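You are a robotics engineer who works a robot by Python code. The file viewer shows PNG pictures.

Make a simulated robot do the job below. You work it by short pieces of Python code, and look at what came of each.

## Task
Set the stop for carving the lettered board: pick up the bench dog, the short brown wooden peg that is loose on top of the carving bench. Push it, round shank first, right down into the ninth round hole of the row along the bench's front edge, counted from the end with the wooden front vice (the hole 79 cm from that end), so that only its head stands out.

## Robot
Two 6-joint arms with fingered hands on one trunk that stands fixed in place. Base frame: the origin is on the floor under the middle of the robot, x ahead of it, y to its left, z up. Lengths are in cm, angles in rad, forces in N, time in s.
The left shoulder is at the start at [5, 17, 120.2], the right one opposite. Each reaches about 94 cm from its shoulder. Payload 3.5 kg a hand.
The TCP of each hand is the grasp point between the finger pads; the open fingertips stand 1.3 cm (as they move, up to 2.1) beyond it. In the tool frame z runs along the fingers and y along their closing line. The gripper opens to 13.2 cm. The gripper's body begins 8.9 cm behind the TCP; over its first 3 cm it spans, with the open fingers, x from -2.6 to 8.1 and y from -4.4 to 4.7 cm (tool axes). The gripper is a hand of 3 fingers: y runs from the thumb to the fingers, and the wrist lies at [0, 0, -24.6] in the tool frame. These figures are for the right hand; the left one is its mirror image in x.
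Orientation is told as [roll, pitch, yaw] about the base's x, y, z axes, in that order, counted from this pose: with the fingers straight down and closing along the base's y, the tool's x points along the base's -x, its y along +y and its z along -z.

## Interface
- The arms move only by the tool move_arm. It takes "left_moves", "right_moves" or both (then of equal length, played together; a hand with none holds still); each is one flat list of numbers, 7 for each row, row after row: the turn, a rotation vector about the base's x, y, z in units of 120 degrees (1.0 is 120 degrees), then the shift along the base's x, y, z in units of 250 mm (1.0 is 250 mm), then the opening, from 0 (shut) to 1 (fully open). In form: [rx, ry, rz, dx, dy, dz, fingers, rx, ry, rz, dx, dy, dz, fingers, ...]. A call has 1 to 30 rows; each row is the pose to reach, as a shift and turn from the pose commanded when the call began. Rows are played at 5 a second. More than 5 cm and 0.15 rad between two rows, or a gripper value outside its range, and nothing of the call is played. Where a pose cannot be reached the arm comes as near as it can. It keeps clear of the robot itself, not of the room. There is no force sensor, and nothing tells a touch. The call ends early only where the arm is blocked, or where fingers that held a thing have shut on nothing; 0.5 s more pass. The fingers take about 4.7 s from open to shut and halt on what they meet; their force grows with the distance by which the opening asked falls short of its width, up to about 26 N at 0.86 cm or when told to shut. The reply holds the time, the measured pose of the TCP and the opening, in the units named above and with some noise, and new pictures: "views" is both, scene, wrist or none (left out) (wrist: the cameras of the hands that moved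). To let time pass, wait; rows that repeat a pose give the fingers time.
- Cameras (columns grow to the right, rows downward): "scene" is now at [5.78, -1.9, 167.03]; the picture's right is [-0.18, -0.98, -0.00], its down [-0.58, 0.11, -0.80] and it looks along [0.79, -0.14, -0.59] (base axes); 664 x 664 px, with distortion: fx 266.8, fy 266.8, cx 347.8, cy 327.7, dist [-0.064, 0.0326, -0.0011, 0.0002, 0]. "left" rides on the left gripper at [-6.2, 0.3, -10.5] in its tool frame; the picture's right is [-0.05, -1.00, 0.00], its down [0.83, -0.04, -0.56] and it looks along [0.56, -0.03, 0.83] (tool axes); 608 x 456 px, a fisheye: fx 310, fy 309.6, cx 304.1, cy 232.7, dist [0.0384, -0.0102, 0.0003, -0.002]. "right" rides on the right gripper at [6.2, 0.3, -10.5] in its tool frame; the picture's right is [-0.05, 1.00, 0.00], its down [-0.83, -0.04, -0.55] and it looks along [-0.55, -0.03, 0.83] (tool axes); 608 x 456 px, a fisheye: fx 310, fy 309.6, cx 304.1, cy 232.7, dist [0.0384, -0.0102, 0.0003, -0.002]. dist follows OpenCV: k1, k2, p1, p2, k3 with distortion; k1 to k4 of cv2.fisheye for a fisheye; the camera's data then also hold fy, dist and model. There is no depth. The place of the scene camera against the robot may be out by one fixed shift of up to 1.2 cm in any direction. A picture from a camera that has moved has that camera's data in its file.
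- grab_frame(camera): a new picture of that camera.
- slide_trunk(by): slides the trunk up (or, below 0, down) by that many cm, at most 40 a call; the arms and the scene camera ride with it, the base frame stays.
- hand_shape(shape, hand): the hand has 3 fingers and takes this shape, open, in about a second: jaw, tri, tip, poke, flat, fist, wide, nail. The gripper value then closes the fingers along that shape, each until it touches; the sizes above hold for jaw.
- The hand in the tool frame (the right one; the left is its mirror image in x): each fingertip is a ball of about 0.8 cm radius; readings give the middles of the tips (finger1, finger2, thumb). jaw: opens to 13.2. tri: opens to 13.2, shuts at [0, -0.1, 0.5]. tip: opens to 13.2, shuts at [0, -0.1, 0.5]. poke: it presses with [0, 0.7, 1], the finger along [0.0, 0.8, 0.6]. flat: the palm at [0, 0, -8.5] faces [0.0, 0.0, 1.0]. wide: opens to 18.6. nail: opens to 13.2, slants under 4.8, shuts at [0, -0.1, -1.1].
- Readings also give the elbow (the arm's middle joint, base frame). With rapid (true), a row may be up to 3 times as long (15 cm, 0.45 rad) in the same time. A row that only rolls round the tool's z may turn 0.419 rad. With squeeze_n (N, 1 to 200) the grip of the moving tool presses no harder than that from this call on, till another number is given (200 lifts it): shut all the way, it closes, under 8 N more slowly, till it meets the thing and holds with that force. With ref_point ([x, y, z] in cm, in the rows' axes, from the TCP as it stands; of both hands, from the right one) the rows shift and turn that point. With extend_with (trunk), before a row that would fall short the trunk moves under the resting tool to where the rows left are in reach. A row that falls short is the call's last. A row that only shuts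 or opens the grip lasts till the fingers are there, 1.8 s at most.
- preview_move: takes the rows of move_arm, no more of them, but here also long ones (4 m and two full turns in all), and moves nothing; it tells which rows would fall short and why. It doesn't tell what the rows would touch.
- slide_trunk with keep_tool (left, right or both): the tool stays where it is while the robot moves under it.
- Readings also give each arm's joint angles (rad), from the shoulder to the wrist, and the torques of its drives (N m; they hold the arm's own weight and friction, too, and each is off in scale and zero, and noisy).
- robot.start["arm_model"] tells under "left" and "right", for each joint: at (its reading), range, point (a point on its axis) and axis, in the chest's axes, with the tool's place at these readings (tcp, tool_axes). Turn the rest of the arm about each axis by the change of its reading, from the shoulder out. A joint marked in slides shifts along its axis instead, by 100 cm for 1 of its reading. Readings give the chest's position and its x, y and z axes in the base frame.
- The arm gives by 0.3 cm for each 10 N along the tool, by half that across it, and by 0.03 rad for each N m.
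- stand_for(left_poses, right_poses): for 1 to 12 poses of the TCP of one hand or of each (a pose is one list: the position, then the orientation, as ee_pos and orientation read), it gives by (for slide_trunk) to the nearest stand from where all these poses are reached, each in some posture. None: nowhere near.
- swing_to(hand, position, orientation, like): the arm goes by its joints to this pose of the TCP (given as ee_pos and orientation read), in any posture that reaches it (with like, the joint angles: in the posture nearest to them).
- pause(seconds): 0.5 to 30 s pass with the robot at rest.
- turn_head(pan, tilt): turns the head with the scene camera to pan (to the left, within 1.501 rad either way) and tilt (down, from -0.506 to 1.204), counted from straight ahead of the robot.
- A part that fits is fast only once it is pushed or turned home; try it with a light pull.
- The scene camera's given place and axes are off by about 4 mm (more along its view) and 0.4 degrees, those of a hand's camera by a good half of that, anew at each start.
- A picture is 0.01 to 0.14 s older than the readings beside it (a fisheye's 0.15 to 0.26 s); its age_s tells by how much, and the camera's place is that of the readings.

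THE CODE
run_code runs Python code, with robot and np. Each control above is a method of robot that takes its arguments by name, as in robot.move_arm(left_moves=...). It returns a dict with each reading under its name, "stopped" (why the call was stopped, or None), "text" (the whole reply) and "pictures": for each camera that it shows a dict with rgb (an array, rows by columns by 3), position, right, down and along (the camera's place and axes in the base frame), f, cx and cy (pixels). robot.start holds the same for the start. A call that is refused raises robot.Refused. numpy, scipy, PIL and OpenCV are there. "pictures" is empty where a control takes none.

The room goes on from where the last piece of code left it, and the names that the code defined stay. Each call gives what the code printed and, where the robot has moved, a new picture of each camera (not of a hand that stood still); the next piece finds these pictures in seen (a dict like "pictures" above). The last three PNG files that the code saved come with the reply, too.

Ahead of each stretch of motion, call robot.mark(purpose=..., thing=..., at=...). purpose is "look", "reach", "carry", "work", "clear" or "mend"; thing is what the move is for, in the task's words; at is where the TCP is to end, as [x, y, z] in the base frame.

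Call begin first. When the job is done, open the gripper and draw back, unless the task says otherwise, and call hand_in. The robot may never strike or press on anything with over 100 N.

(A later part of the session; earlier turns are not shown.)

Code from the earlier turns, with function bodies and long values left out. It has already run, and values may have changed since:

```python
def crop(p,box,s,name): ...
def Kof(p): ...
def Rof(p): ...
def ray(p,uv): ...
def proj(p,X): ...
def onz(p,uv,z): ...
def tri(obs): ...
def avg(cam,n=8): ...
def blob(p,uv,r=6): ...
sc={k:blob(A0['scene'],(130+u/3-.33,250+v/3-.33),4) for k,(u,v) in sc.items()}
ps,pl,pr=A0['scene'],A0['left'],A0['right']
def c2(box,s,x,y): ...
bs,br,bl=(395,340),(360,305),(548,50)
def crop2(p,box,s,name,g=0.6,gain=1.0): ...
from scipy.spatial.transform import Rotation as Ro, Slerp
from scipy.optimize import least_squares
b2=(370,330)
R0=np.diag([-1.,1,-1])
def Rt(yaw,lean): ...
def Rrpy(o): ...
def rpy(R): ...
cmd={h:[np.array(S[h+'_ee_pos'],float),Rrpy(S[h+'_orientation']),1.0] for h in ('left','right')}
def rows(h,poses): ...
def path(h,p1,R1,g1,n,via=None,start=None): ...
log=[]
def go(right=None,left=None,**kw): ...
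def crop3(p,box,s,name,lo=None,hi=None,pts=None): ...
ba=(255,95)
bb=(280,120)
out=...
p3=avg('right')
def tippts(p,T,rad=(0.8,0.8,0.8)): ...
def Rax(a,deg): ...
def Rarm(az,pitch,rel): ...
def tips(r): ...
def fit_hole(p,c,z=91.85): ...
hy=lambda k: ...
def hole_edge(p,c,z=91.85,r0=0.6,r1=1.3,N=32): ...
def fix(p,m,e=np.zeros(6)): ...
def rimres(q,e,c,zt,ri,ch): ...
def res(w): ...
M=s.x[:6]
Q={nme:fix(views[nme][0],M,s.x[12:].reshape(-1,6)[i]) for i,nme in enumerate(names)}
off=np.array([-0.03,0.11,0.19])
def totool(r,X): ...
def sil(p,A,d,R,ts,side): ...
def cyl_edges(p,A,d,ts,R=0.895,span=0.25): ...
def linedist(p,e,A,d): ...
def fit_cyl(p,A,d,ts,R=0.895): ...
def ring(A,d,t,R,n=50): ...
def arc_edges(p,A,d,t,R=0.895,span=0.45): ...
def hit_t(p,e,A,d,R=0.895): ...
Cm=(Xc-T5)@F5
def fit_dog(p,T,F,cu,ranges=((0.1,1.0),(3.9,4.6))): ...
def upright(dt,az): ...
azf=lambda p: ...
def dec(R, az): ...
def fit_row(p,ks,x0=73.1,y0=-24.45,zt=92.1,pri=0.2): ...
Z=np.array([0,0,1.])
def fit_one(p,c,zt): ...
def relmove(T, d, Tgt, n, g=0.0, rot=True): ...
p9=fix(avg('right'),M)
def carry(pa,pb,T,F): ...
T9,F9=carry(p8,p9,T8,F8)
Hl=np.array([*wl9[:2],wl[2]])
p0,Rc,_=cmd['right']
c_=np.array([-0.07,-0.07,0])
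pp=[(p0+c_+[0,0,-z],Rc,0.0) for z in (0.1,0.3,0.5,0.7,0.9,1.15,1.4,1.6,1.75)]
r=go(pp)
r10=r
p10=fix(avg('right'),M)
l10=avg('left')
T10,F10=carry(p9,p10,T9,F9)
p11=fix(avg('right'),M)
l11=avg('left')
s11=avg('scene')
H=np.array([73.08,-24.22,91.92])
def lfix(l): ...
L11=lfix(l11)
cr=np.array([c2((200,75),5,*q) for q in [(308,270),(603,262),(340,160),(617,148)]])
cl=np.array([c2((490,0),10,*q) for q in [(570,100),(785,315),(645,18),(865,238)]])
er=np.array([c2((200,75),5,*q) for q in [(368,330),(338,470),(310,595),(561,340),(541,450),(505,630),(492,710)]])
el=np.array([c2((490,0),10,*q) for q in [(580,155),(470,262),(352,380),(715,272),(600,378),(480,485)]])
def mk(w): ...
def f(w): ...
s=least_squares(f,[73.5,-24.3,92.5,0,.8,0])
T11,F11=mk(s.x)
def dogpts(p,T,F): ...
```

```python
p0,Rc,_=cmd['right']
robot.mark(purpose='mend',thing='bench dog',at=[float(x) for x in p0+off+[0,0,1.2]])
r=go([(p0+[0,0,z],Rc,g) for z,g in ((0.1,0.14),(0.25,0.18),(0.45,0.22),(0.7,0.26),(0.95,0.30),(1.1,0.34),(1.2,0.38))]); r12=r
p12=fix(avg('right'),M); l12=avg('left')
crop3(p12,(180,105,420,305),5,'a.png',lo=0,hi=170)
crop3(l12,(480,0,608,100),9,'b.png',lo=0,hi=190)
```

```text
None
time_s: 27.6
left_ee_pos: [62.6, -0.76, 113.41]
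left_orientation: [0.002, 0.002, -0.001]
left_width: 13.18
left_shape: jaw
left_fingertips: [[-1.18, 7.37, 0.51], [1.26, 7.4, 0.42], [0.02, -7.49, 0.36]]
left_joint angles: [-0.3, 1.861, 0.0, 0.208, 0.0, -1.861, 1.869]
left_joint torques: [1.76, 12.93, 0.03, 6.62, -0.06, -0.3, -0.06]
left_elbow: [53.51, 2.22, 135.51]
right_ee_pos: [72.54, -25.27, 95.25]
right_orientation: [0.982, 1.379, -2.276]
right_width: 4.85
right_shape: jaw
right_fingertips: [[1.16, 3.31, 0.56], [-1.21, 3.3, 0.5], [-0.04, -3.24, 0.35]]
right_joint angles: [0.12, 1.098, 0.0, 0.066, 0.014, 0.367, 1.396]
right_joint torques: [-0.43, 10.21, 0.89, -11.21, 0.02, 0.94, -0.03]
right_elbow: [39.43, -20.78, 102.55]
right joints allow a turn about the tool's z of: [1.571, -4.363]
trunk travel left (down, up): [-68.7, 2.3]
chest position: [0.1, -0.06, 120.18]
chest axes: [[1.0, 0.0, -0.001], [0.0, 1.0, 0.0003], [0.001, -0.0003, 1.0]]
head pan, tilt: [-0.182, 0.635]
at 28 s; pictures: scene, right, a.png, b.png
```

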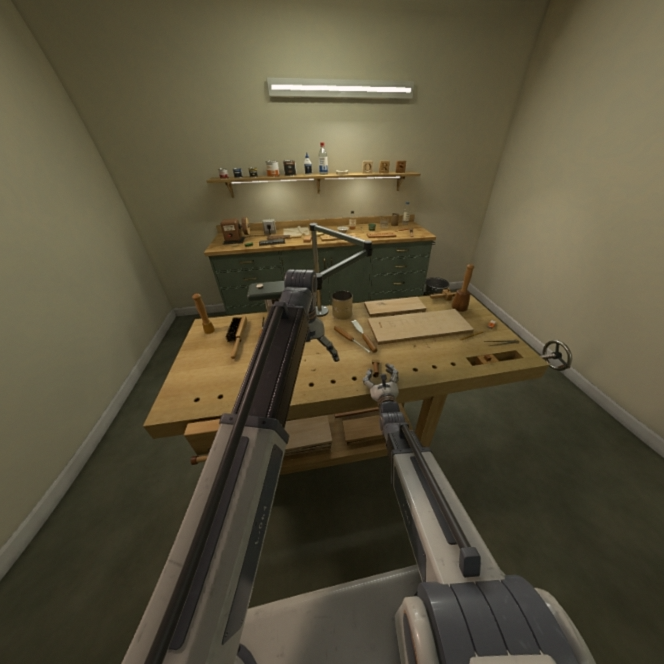

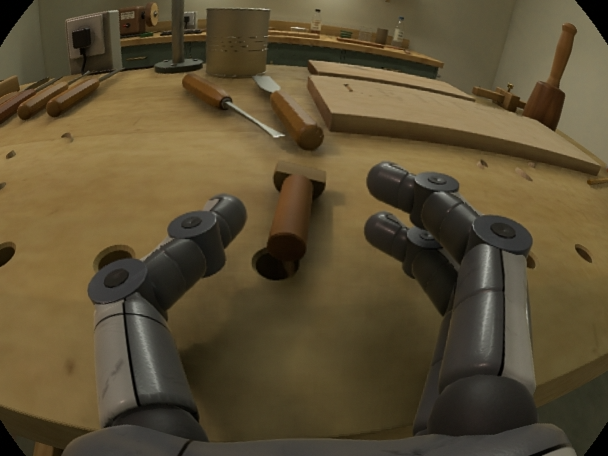

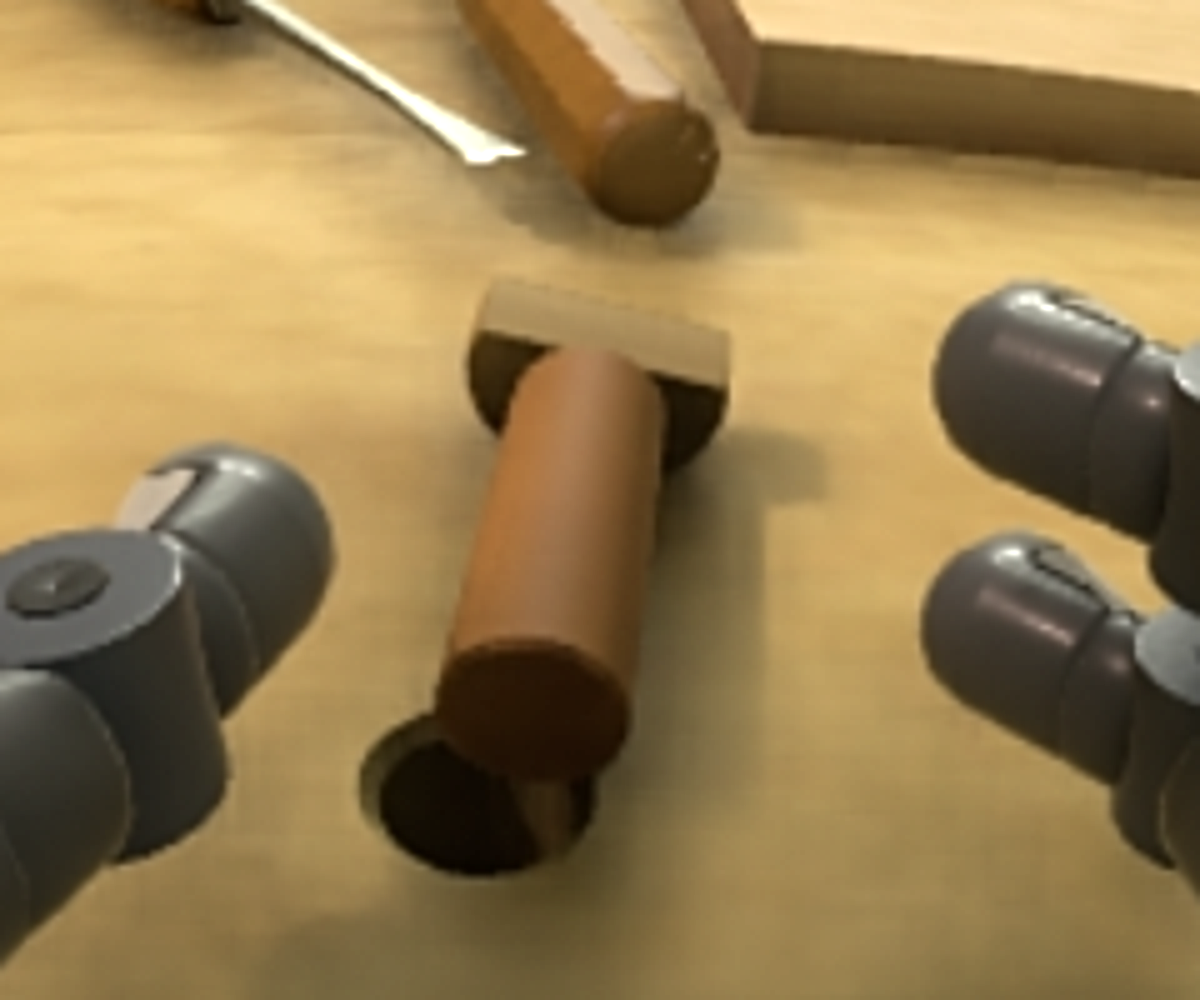

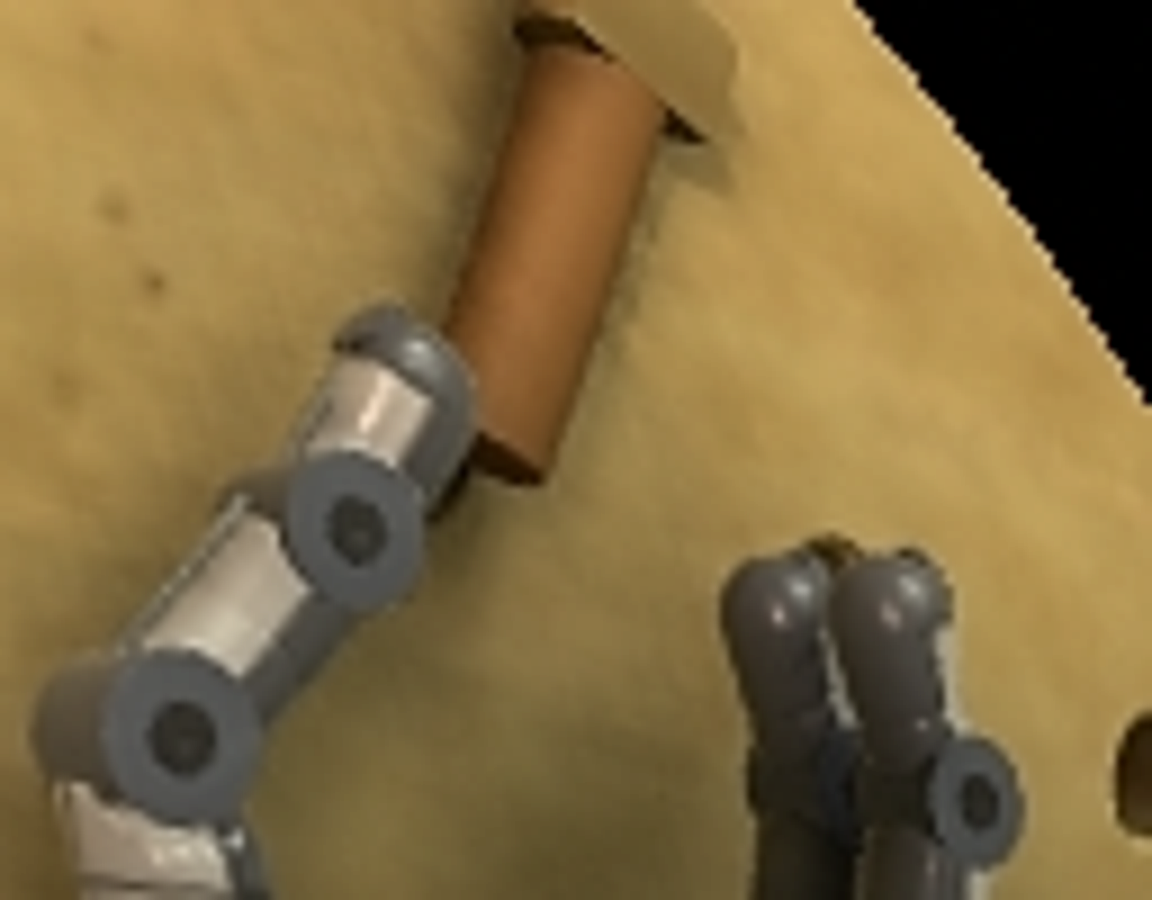

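```python
L12=lfix(l12); bq=(180,105)
cr=np.array([c2(bq,5,*q) for q in [(474,329),(729,388),(492,284),(729,338)]])
cl=np.array([c2((480,0),9,*q) for q in [(556,13),(710,143)]])
er=np.array([c2(bq,5,*q) for q in [(499,440),(468,570),(442,670),(661,480),(647,590),(634,700)]])
el=np.array([c2((480,0),9,*q) for q in [(525,60),(485,195),(446,320),(660,135),(610,290),(552,460)]])
def mk(w): return w[:3],Ro.from_rotvec(w[3:]).as_matrix()@F9
def f(w):
    T,F=mk(w)
    return np.r_[(proj(p12,T+Cm@F.T)-cr).ravel(),(proj(L12,T+Cm[:2]@F.T)-cl).ravel(),(linedist(p12,er,T,F[:,2])-.895)/.03,(linedist(L12,el,T,F[:,2])-.895)/.06,proj(p12,T)[0]-c2(bq,5,533,708)]
s=least_squares(f,[73.5,-24.3,92.8,0,1.5,0]); T12,F12=mk(s.x); print(T12,F12,s.fun)
print('finger discs in tool frame')
for u,v in [((835,518),(728,765)),((750,802),(603,742)),((65,728),(298,613))]:
    X,e=tri([(p11,c2((200,75),5,*u)),(L11,c2((490,0),10,*v))]); print(totool(r10,X),e)
X,e=tri([(p11,(126,274)),(L11,c2((490,0),10,88,798))]); print('thumb mcp',totool(r10,X),e)
print('chisels',onz(p12,[c2(bq,5,650,165)],93.2),onz(p12,[c2(bq,5,490,160)],92.5))
print(fit_one(p12,H,H[2]))
```

```text
[ 73.217 -24.756  92.829] [[ 0.186 -0.042  0.982]
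 [ 0.963 -0.19  -0.191]
 [ 0.195  0.981  0.005]] [-0.053  0.535 -0.483  0.617  0.174 -0.67  -0.16  -0.839  0.027  0.118 -0.438 -0.     1.193 -0.209 -0.313  0.587  0.047 -0.083  0.313  0.201  0.012  0.559
 -0.023 -0.396  0.11   0.002]
finger discs in tool frame
[ 1.787  1.874 -1.26 ] [array([-4.5,  3.5]), array([1.7, 0.4])]
[-0.421  1.497 -1.137] [array([-1. ,  0.8]), array([0.4, 0. ])]
[ 0.741 -3.254 -1.633] [array([-1. ,  1.1]), array([ 0.4, -0.1])]
thumb mcp [ 0.822 -5.197 -4.449] [array([ 0.7, -0.9]), array([-0.2,  0.2])]
chisels [ 85.062 -27.261  93.2  ] [ 86.604 -24.913  92.5  ]
[ 73.106 -24.294   0.915]
at 28 s; pictures: none, as the robot has not moved
```

```python
for u0,u1 in [((315,700),(200,935)),((590,240),(112,172)),((675,460),(125,310))]:
    X,e=tri([(Q['pr'],c2(b2,24,*u0)),(Q['p1'],c2(bb,14,*u1))]); print(X,e,'in p3 at',proj(Q['p3'],X)[0],'tool',totool(log[1],X))
X,e=tri([(Q['pr'],c2(br,14,347,200)),(Q['p1'],c2(ba,10,483,262))]);print('foot',X,e)
Xo=onz(Q['p1'],[c2(bb,14,*q) for q in out],99.2)
pts=list(proj(Q['p3'],Xo))+list(proj(Q['p3'],Xo-[0,0,.6]))+list(proj(Q['p3'],ring(X,Z,5.4,.9)))
crop3(p3,(220,130,400,280),6,'a.png',pts=pts)
for i,q in enumerate(log): print(i,q['right_width'],q['right_fingertips'])
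```

```text
[ 71.97  -44.834  99.082] [array([-0.2,  0.3]), array([ 0.1, -0.8])] in p3 at [291.129 247.756] tool [-1.569 -0.823  0.08 ]
[ 69.663 -43.178  97.452] [array([-0.3,  0.2]), array([ 0.2, -0.9])] in p3 at [284.479 169.572] tool [ 1.411 -0.931  1.435]
[ 69.667 -43.009  99.12 ] [array([-0.4,  0.4]), array([ 0.3, -1.3])] in p3 at [285.415 188.215] tool [ 1.353 -0.803 -0.236]
foot [ 71.226 -43.407  92.075] [array([-0.,  0.]), array([ 0. , -0.1])]
0 5.58 [[1.12, 3.47, 0.5], [-1.18, 3.51, 0.5], [0.04, -3.66, 0.4]]
1 2.96 [[1.2, 2.15, 0.43], [-1.18, 2.09, 0.38], [0.04, -1.88, 0.16]]
2 5.22 [[1.16, 3.44, 0.47], [-1.12, 3.37, 0.55], [-0.03, -3.5, 0.35]]
3 5.21 [[1.16, 3.44, 0.47], [-1.12, 3.37, 0.55], [-0.03, -3.5, 0.35]]
4 1.65 [[1.18, 0.59, 0.55], [-1.14, 0.31, 0.57], [0.0, -2.68, 0.36]]
5 1.59 [[1.19, 0.69, 0.54], [-1.14, 0.31, 0.57], [0.0, -2.68, 0.36]]
6 1.45 [[1.19, 0.69, 0.54], [-1.14, 0.31, 0.57], [0.0, -2.68, 0.36]]
7 1.45 [[1.19, 0.69, 0.54], [-1.14, 0.31, 0.57], [0.0, -2.68, 0.36]]
8 1.27 [[1.2, 0.45, 0.37], [-1.17, -0.03, 0.4], [-0.02, -2.1, 0.12]]
9 4.85 [[1.16, 3.31, 0.56], [-1.21, 3.3, 0.5], [-0.04, -3.24, 0.35]]
at 28 s; pictures: a.png
```

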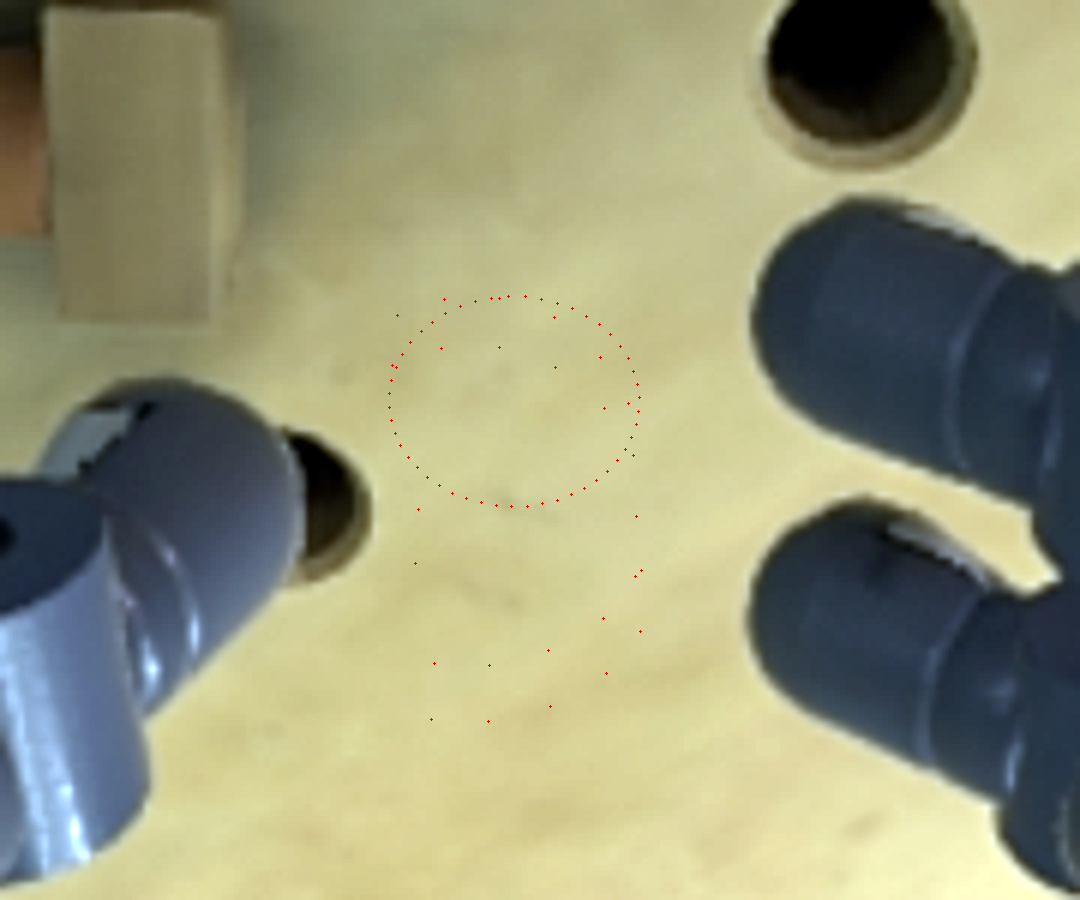

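```python
a=F12[:,2].copy(); a[2]=0; a/=np.linalg.norm(a); ang=np.degrees(np.arctan2(a[1],a[0])); print(ang)
Rs=Rarm(ang,4.6,0)
Cg=T12+3.15*a; Cg[2]=93.06; G=Cg-0.45*Rs[:,2]; print(G,np.linalg.norm(G-24.6*Rs[:,2]-[5.03,-17,120.2]))
off=np.array([0.0,0.12,0.2])
def swing(Pf,Rf,via,N,g0,g1=None):
    g1=g0 if g1 is None else g1
    p0,Rc,_=cmd['right']; ea,eb=dec(Rc,azf(p0+off)),dec(Rf,azf(Pf+off))
    eb[2]=ea[2]+(eb[2]-ea[2]+np.pi)%(2*np.pi)-np.pi; print(np.degrees(ea),np.degrees(eb))
    pp=[]
    for i in range(1,N+1):
        t=i/N; s_=0.2*t+0.8*(3*t*t-2*t**3); p=(1-s_)**2*p0+2*s_*(1-s_)*np.array(via)+s_*s_*Pf
        e_=ea+(eb-ea)*s_; e_[1]=ea[1]*max(0,1-4*s_)+eb[1]*max(0,4*s_-3)
        pp.append((p,Rax([0,0,1],azf(p+off))@Ro.from_euler('YXZ',e_).as_matrix()@R0,g0+(g1-g0)*min(1,2*t)))
    print('max step',max(Ro.from_matrix(pp[i+1][1]@pp[i][1].T).magnitude() for i in range(N-1)))
    return pp
pp=swing(G+[0,0,3.5]-off,Rs,[73,-25.4,98.5],16,0.38)
t=robot.preview_move(right_moves=rows('right',pp+[(G-off,Rs,.38)]))['text']; print(t)
if t.startswith('every row'):
    robot.mark(purpose='mend',thing='bench dog',at=[float(x) for x in G+[0,0,3.5]])
    r=go(pp); r13=r
    p13=fix(avg('right'),M)
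    crop3(p13,(190,70,430,290),5,'a.png',pts=dogpts(p13,T12,F12))
```

```text
-10.988028624374298
[ 76.274 -25.35   93.509] 69.79812462341515
[ -84.041   -0.193 -170.604] [  -4.587   -0.345 -184.292]
max step 0.1225312582752079
every row is in reach
right fingertips at the last pose, as now bent (base frame): [[76.8, -28.8, 93.1], [74.5, -28.4, 92.9], [76.9, -22.0, 93.1]]
None
time_s: 31.3
left_ee_pos: [62.6, -0.76, 113.41]
left_orientation: [0.002, 0.002, -0.001]
left_width: 13.18
left_shape: jaw
left_fingertips: [[-1.18, 7.37, 0.51], [1.26, 7.4, 0.42], [0.02, -7.49, 0.36]]
left_joint angles: [-0.3, 1.861, 0.0, 0.208, 0.0, -1.862, 1.871]
left_joint torques: [1.11, 12.27, -0.25, 6.46, -0.06, -0.35, -0.05]
left_elbow: [53.37, 1.94, 135.31]
right_ee_pos: [76.22, -25.39, 97.04]
right_orientation: [-0.004, 0.083, 2.949]
right_width: 4.96
right_shape: jaw
right_fingertips: [[1.16, 3.31, 0.56], [-1.21, 3.3, 0.5], [0.03, -3.47, 0.37]]
right_joint angles: [0.117, 1.592, 0.0, 0.276, -0.003, -1.511, 1.646]
right_joint torques: [0.06, 16.22, 0.55, 0.14, 0.0, 0.04, 0.04]
right_elbow: [64.31, -24.02, 121.55]
right joints allow a turn about the tool's z of: [1.222, -4.538]
trunk travel left (down, up): [-68.7, 2.3]
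chest position: [0.1, -0.04, 120.09]
chest axes: [[1.0, 0.0, -0.0012], [0.0, 1.0, 0.0003], [0.0012, -0.0003, 1.0]]
head pan, tilt: [-0.182, 0.635]
at 31 s; pictures: scene, right, a.png
```

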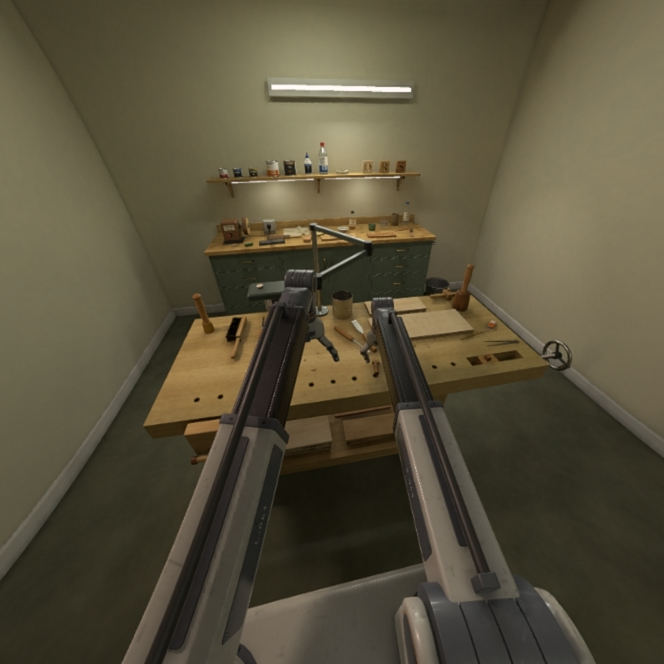

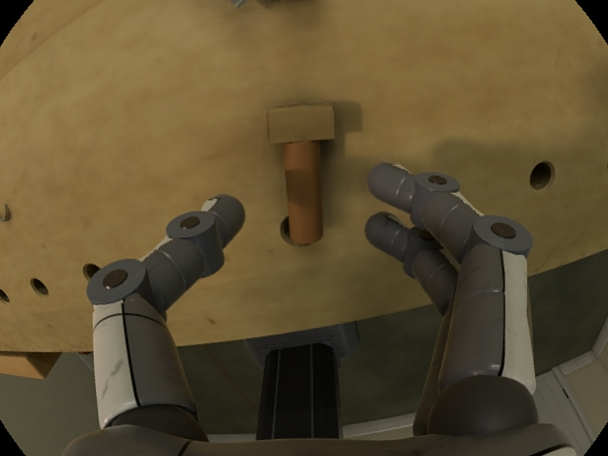

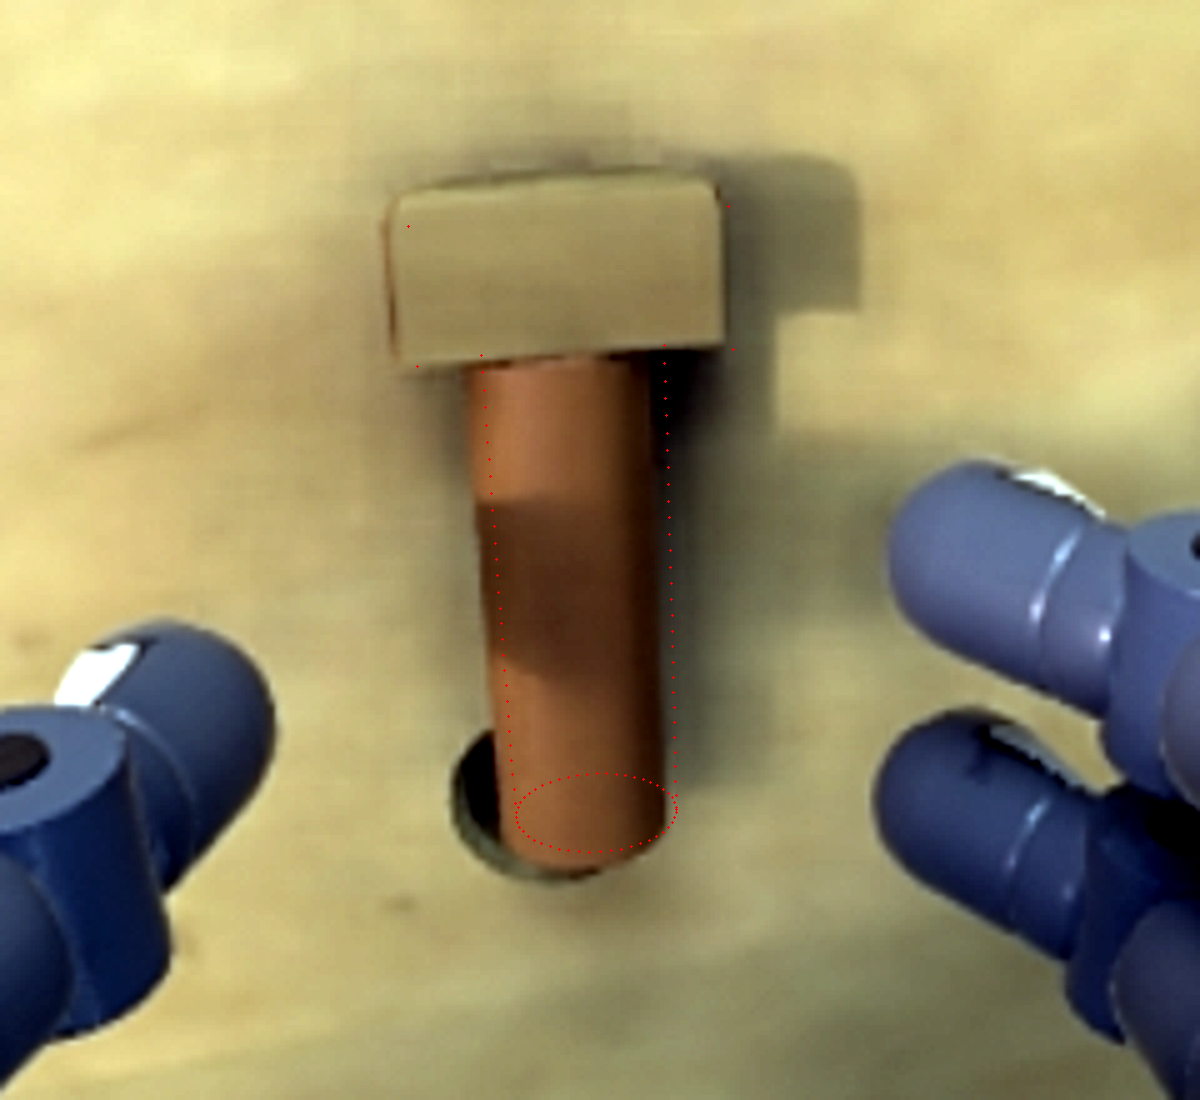

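```python
c13=[c2((190,70),5,*q) for q in [(398,368),(724,344),(393,210),(718,195)]]
T13,F13,e=fit_dog(p13,T12+[0,.13,.2],F12,np.array(c13),((0.8,2),(2.2,3.4),(3.5,4.4))); print(T13,F13[:,2])
Cg=T13+3.12*F13[:,2]; G=Cg-0.52*Rs[:,2]; print(G)
G[2]=np.clip(G[2],93.45,93.68)
off=np.array(r13['right_ee_pos'])-cmd['right'][0]; print(off)
robot.mark(purpose='mend',thing='bench dog',at=[float(x) for x in G])
r=go(path('right',G-off,Rs,0.38,6)); r14=r
p14=fix(avg('right'),M)
A_,d_,e_=fit_cyl(p14,Cg,F13[:,2],np.linspace(-2.4,1.4,30)); print(A_,d_,totool(r14,A_),d_@Rrpy(r14['right_orientation']))
print('cam frame',(A_-p14['position'])@Rof(p14),d_@Rof(p14))
crop3(p14,(190,90,430,310),5,'a.png',pts=list(e_))
```

```text
sd [0.023 0.009 0.064 0.031 0.022 0.002] res [ 1.963 -5.35  -0.689  1.014 -0.096  1.432 -0.306  0.855]
[ 73.322 -24.626  93.606] [ 0.977 -0.194 -0.085]
[ 76.33  -25.222  93.859]
[-0.054  0.08   0.231]
None
time_s: 33.0
left_ee_pos: [62.61, -0.76, 113.4]
left_orientation: [0.002, 0.002, -0.001]
left_width: 13.18
left_shape: jaw
left_fingertips: [[-1.18, 7.37, 0.51], [1.26, 7.4, 0.42], [0.02, -7.49, 0.36]]
left_joint angles: [-0.3, 1.861, 0.0, 0.208, 0.0, -1.862, 1.871]
left_joint torques: [1.75, 12.97, 0.03, 6.91, -0.1, -0.31, -0.03]
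left_elbow: [53.37, 1.94, 135.31]
right_ee_pos: [76.29, -25.24, 93.74]
right_orientation: [-0.004, 0.083, 2.952]
right_width: 4.96
right_shape: jaw
right_fingertips: [[1.16, 3.31, 0.56], [-1.21, 3.3, 0.5], [0.03, -3.47, 0.37]]
right_joint angles: [0.112, 1.543, 0.0, 0.276, -0.003, -1.461, 1.649]
right_joint torques: [0.27, 15.94, 1.08, -0.57, -0.04, 0.02, 0.02]
right_elbow: [64.15, -23.62, 118.93]
right joints allow a turn about the tool's z of: [0.0, 0.0]
trunk travel left (down, up): [-68.7, 2.3]
chest position: [0.1, -0.04, 120.09]
chest axes: [[1.0, 0.0, -0.0012], [0.0, 1.0, 0.0003], [0.0012, -0.0003, 1.0]]
head pan, tilt: [-0.182, 0.635]
[ 76.342 -25.292  93.165] [ 0.981 -0.194  0.016] [0.013 0.044 0.578] [0.998 0.006 0.067]
cam frame [ 0.239 -0.901 12.394] [-0.046 -0.867 -0.497]
at 33 s; pictures: scene, right, a.png
```

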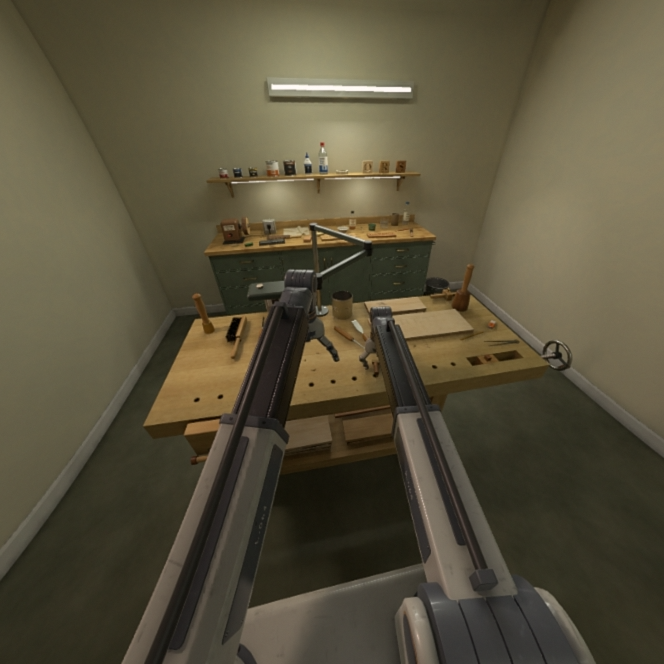

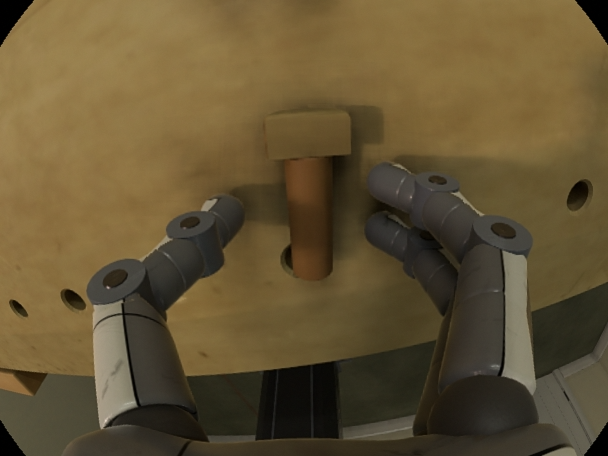

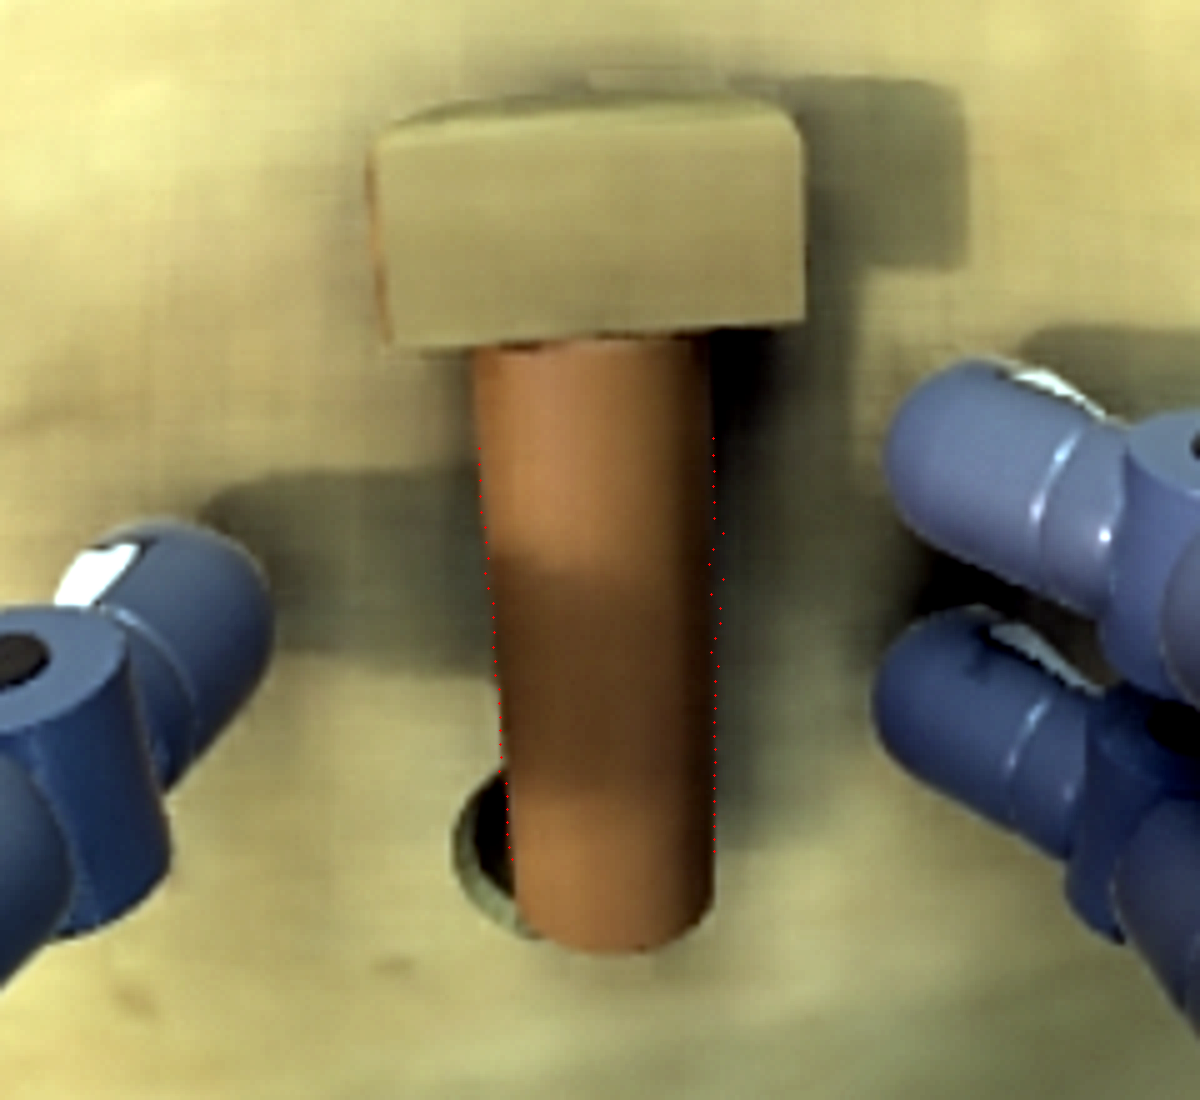

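```python
robot.mark(purpose='mend',thing='bench dog',at=[float(x) for x in G])
r=go([(cmd['right'][0],Rs,0.0)],squeeze_n=6); r15=r
p15=fix(avg('right'),M)
crop3(p15,(190,90,430,310),5,'a.png',pts=tippts(p15,tips(r)))
if 1.5<r['right_width']<2.0:
    p=cmd['right'][0]
    robot.mark(purpose='mend',thing='bench dog',at=[float(x) for x in p+off+[0,0,3]])
    r=go([(p+[0,0,z],Rs,0.0) for z in (0.25,0.7,1.4,2.1,2.7,3.0)]); r16=r
    p16=fix(avg('right'),M)
    crop3(p16,(190,90,430,310),5,'b.png')
```

```text
None
time_s: 35.0
left_ee_pos: [62.61, -0.76, 113.4]
left_orientation: [0.002, 0.002, -0.001]
left_width: 13.18
left_shape: jaw
left_fingertips: [[-1.18, 7.37, 0.51], [1.26, 7.4, 0.42], [0.02, -7.49, 0.36]]
left_joint angles: [-0.3, 1.861, 0.0, 0.208, 0.0, -1.862, 1.871]
left_joint torques: [1.74, 12.64, -0.47, 6.54, -0.04, -0.32, -0.11]
left_elbow: [53.37, 1.94, 135.31]
right_ee_pos: [76.28, -25.24, 93.73]
right_orientation: [-0.004, 0.083, 2.952]
right_width: 1.42
right_shape: jaw
right_fingertips: [[1.3, 1.49, 0.47], [-1.19, 1.5, 0.45], [-0.04, -1.53, 0.29]]
right_joint angles: [0.112, 1.543, 0.0, 0.276, -0.003, -1.461, 1.649]
right_joint torques: [0.18, 16.38, 0.83, -1.29, -0.02, 0.04, -0.02]
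right_elbow: [64.15, -23.62, 118.93]
right joints allow a turn about the tool's z of: [0.0, 0.0]
trunk travel left (down, up): [-68.7, 2.3]
chest position: [0.1, -0.04, 120.09]
chest axes: [[1.0, 0.0, -0.0012], [0.0, 1.0, 0.0003], [0.0012, -0.0003, 1.0]]
head pan, tilt: [-0.182, 0.635]
at 35 s; pictures: scene, right, a.png
```

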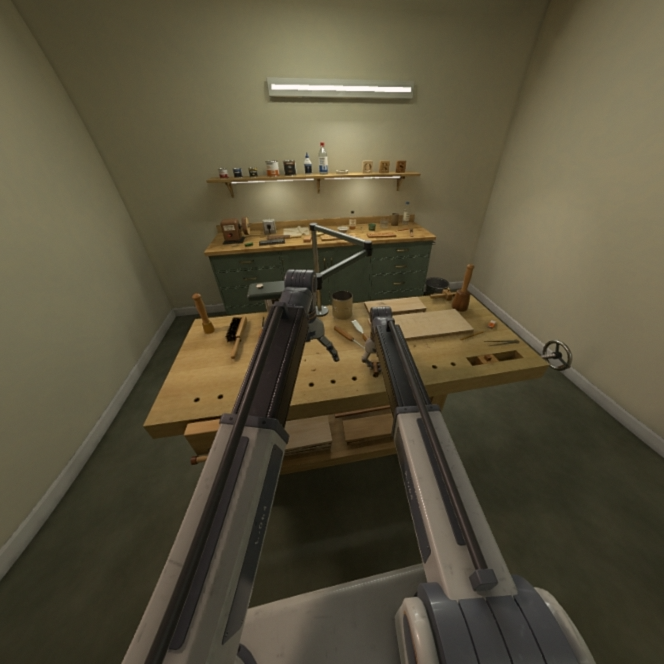

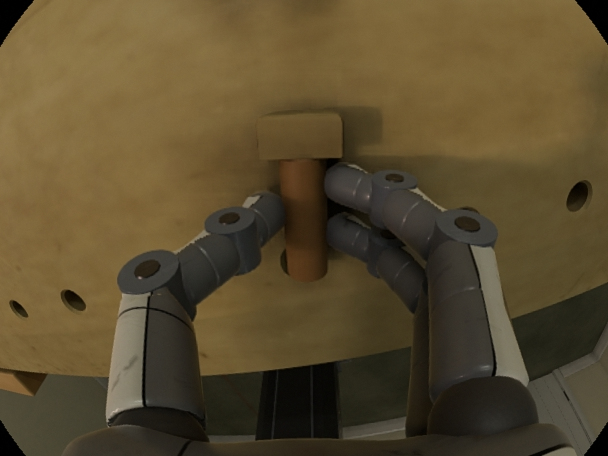

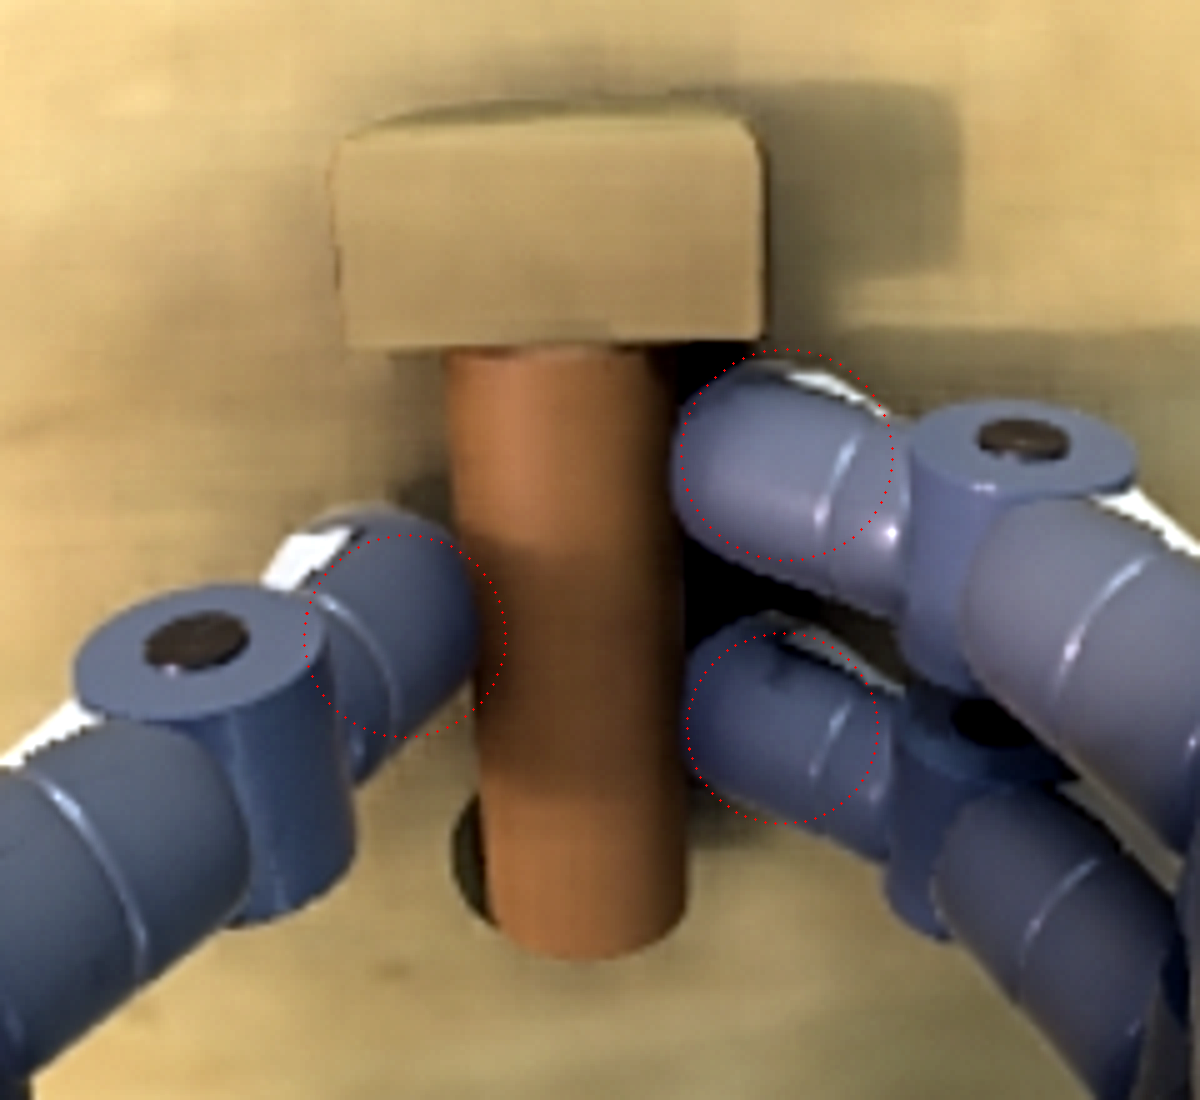

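```python
p=cmd['right'][0]
robot.mark(purpose='mend',thing='bench dog',at=[float(x) for x in p+off+[0,0,2.5]])
r=go([(p+[0,0,z],Rs,0.0) for z in (0.25,0.7,1.4,2.1,2.5)]); r16=r
p16=fix(avg('right'),M)
crop3(p16,(190,90,430,310),5,'b.png',lo=0,hi=170)
```

```text
None
time_s: 36.4
left_ee_pos: [62.6, -0.76, 113.4]
left_orientation: [0.002, 0.002, -0.001]
left_width: 13.18
left_shape: jaw
left_fingertips: [[-1.18, 7.37, 0.51], [1.26, 7.4, 0.42], [0.02, -7.49, 0.36]]
left_joint angles: [-0.3, 1.861, 0.0, 0.208, 0.0, -1.862, 1.871]
left_joint torques: [1.28, 12.75, 0.14, 6.46, -0.14, -0.28, -0.02]
left_elbow: [53.37, 1.94, 135.31]
right_ee_pos: [76.27, -25.16, 96.13]
right_orientation: [-0.004, 0.083, 2.952]
right_width: 1.41
right_shape: jaw
right_fingertips: [[1.3, 1.49, 0.47], [-1.19, 1.5, 0.45], [-0.04, -1.53, 0.29]]
right_joint angles: [0.113, 1.58, 0.0, 0.276, -0.003, -1.496, 1.649]
right_joint torques: [-0.16, 16.34, 0.75, 0.09, -0.06, -0.02, 0.02]
right_elbow: [64.02, -23.82, 120.48]
right joints allow a turn about the tool's z of: [0.0, 0.0]
trunk travel left (down, up): [-68.7, 2.3]
chest position: [0.1, -0.04, 120.09]
chest axes: [[1.0, 0.0, -0.0012], [0.0, 1.0, 0.0003], [0.0012, -0.0003, 1.0]]
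head pan, tilt: [-0.182, 0.635]
at 36 s; pictures: scene, right, b.png
```

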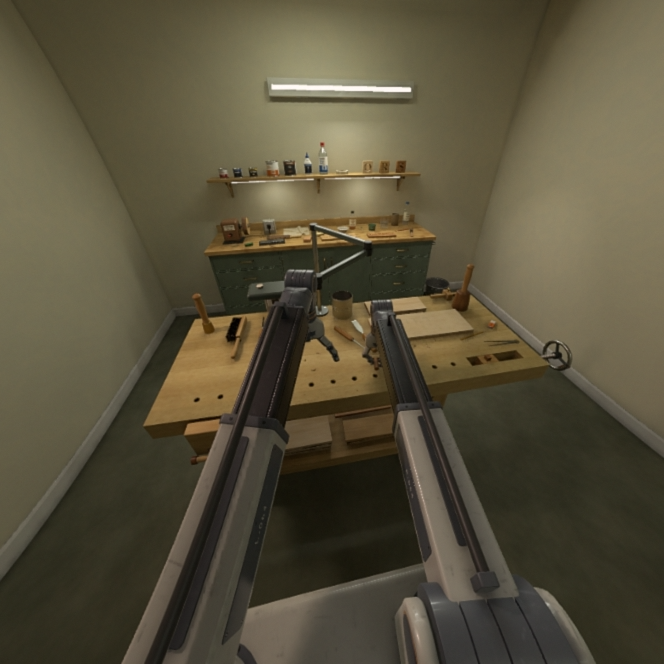

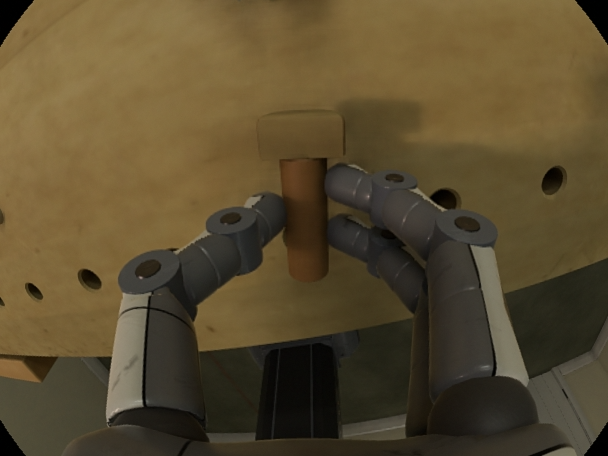

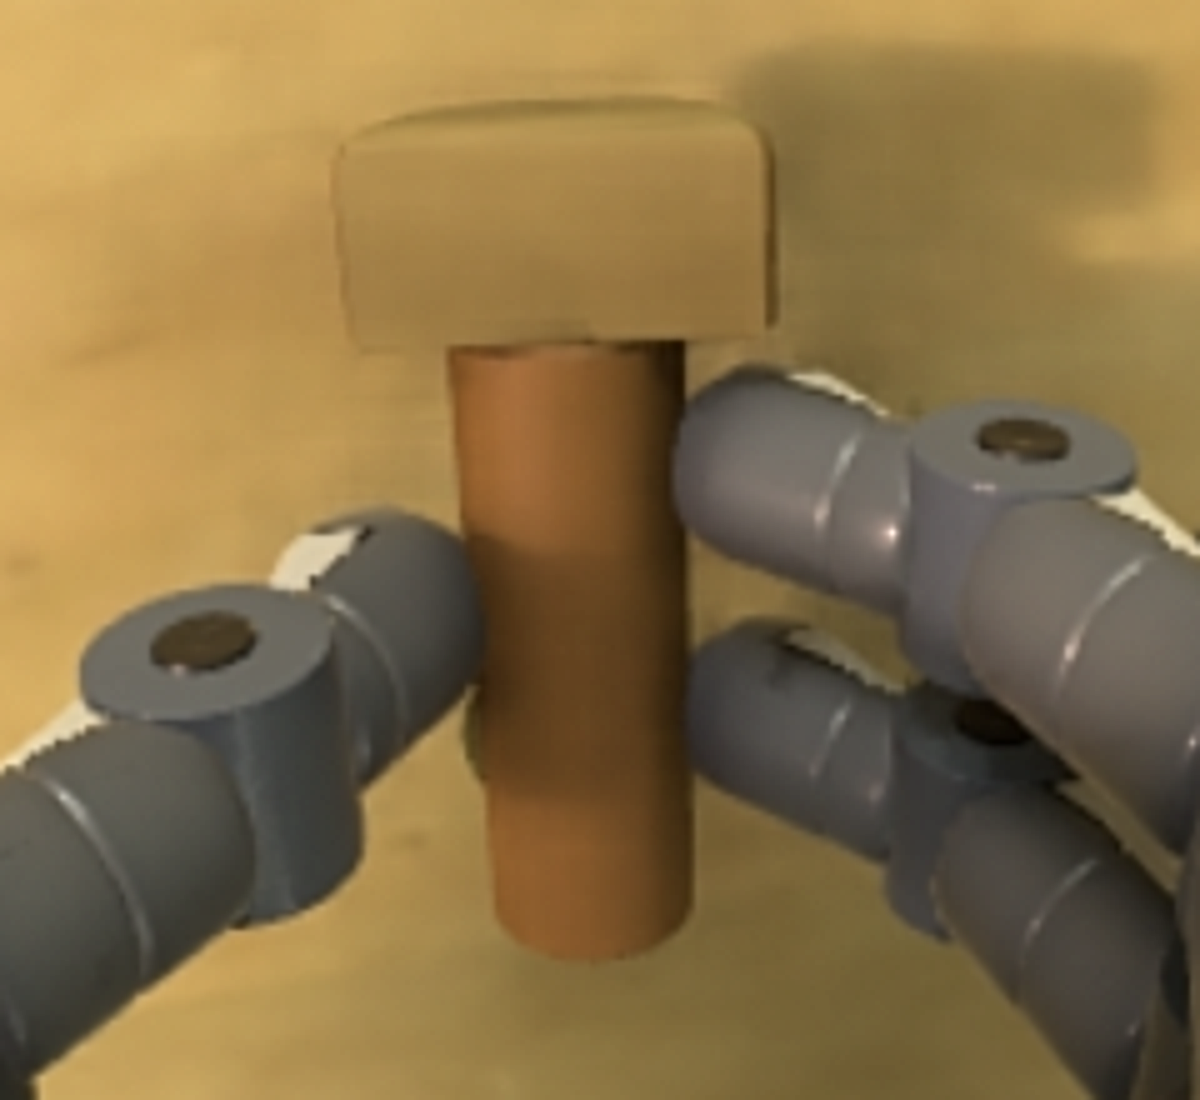

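```python
R16=Rrpy(r16['right_orientation'])
A0_,F_=carry(p14,p16,A_,np.stack([d_,d_,d_],1)); A0_=A0_+R16@[0,-0.17,0]
ts=np.r_[np.linspace(-3,-1.9,14),np.linspace(1.5,2.0,8)]
A16,d16,e_=fit_cyl(p16,A0_,F_[:,2],ts); ea=arc_edges(p16,A16,d16,-3.2); te=np.median(hit_t(p16,ea,A16,d16))
print(totool(r16,A16),d16@R16,te)
dt=d16@R16; dt[2]=0.5*(dt[2]+0.065); dt/=np.linalg.norm(dt); Tt=np.array([0,totool(r16,A16)[1],0.6])-3.2*dt
SP=np.array([73.4,-20.3,91.92]); off=np.array([0.1,0.05,0.25])
az=-3
for i in range(3):
    Rf=upright(dt,az); Pf=SP+[0,0,1.1]-Rf@Tt-off; az=azf(Pf+off)
pp=swing(Pf,Rf,[75,-23,98.5],19,0.0); print(Pf)
t=robot.preview_move(right_moves=rows('right',pp))['text']; print(t)
if t.startswith('every row') and abs(dt[1])<0.06 and abs(dt[2]-0.06)<0.05:
    robot.mark(purpose='mend',thing='bench dog',at=[float(x) for x in Pf+off])
    r=go(pp); r17=r
    p17=fix(avg('right'),M); l17=avg('left')
    crop3(p17,(190,90,430,330),5,'a.png',lo=0,hi=170)
    crop3(l17,(470,0,590,90),10,'b.png',lo=0,hi=190)
```

```text
[ 0.034 -0.015  0.646] [0.993 0.002 0.116] -2.944999999999981
[ -4.586  -0.353 175.611] [-95.217  -0.    180.124]
max step 0.11686384185822188
[ 72.702 -20.336  95.915]
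every row is in reach
right fingertips at the last pose, as now bent (base frame): [[73.0, -21.7, 97.3], [73.2, -21.8, 94.9], [73.2, -18.7, 96.1]]
None
time_s: 40.5
left_ee_pos: [62.6, -0.75, 113.4]
left_orientation: [0.002, 0.002, -0.001]
left_width: 13.18
left_shape: jaw
left_fingertips: [[-1.18, 7.37, 0.51], [1.26, 7.4, 0.42], [0.02, -7.49, 0.36]]
left_joint angles: [-0.3, 1.861, 0.0, 0.208, 0.0, -1.861, 1.869]
left_joint torques: [1.18, 12.41, -0.54, 6.37, -0.09, -0.28, -0.06]
left_elbow: [53.36, 2.15, 135.16]
right_ee_pos: [72.8, -20.26, 96.1]
right_orientation: [-3.129, 1.477, -0.036]
right_width: 1.37
right_shape: jaw
right_fingertips: [[1.3, 1.49, 0.47], [-1.19, 1.5, 0.45], [-0.04, -1.53, 0.29]]
right_joint angles: [0.045, 1.023, 0.0, 0.086, 0.009, 0.642, 1.564]
right_joint torques: [0.16, 10.98, 1.1, -12.62, -0.13, 0.82, 0.07]
right_elbow: [39.76, -18.47, 99.11]
right joints allow a turn about the tool's z of: [1.396, -4.538]
trunk travel left (down, up): [-68.7, 2.3]
chest position: [0.07, -0.03, 120.09]
chest axes: [[1.0, 0.0, -0.001], [0.0, 1.0, 0.0002], [0.001, -0.0002, 1.0]]
head pan, tilt: [-0.182, 0.635]
at 41 s; pictures: scene, right, a.png, b.png
```

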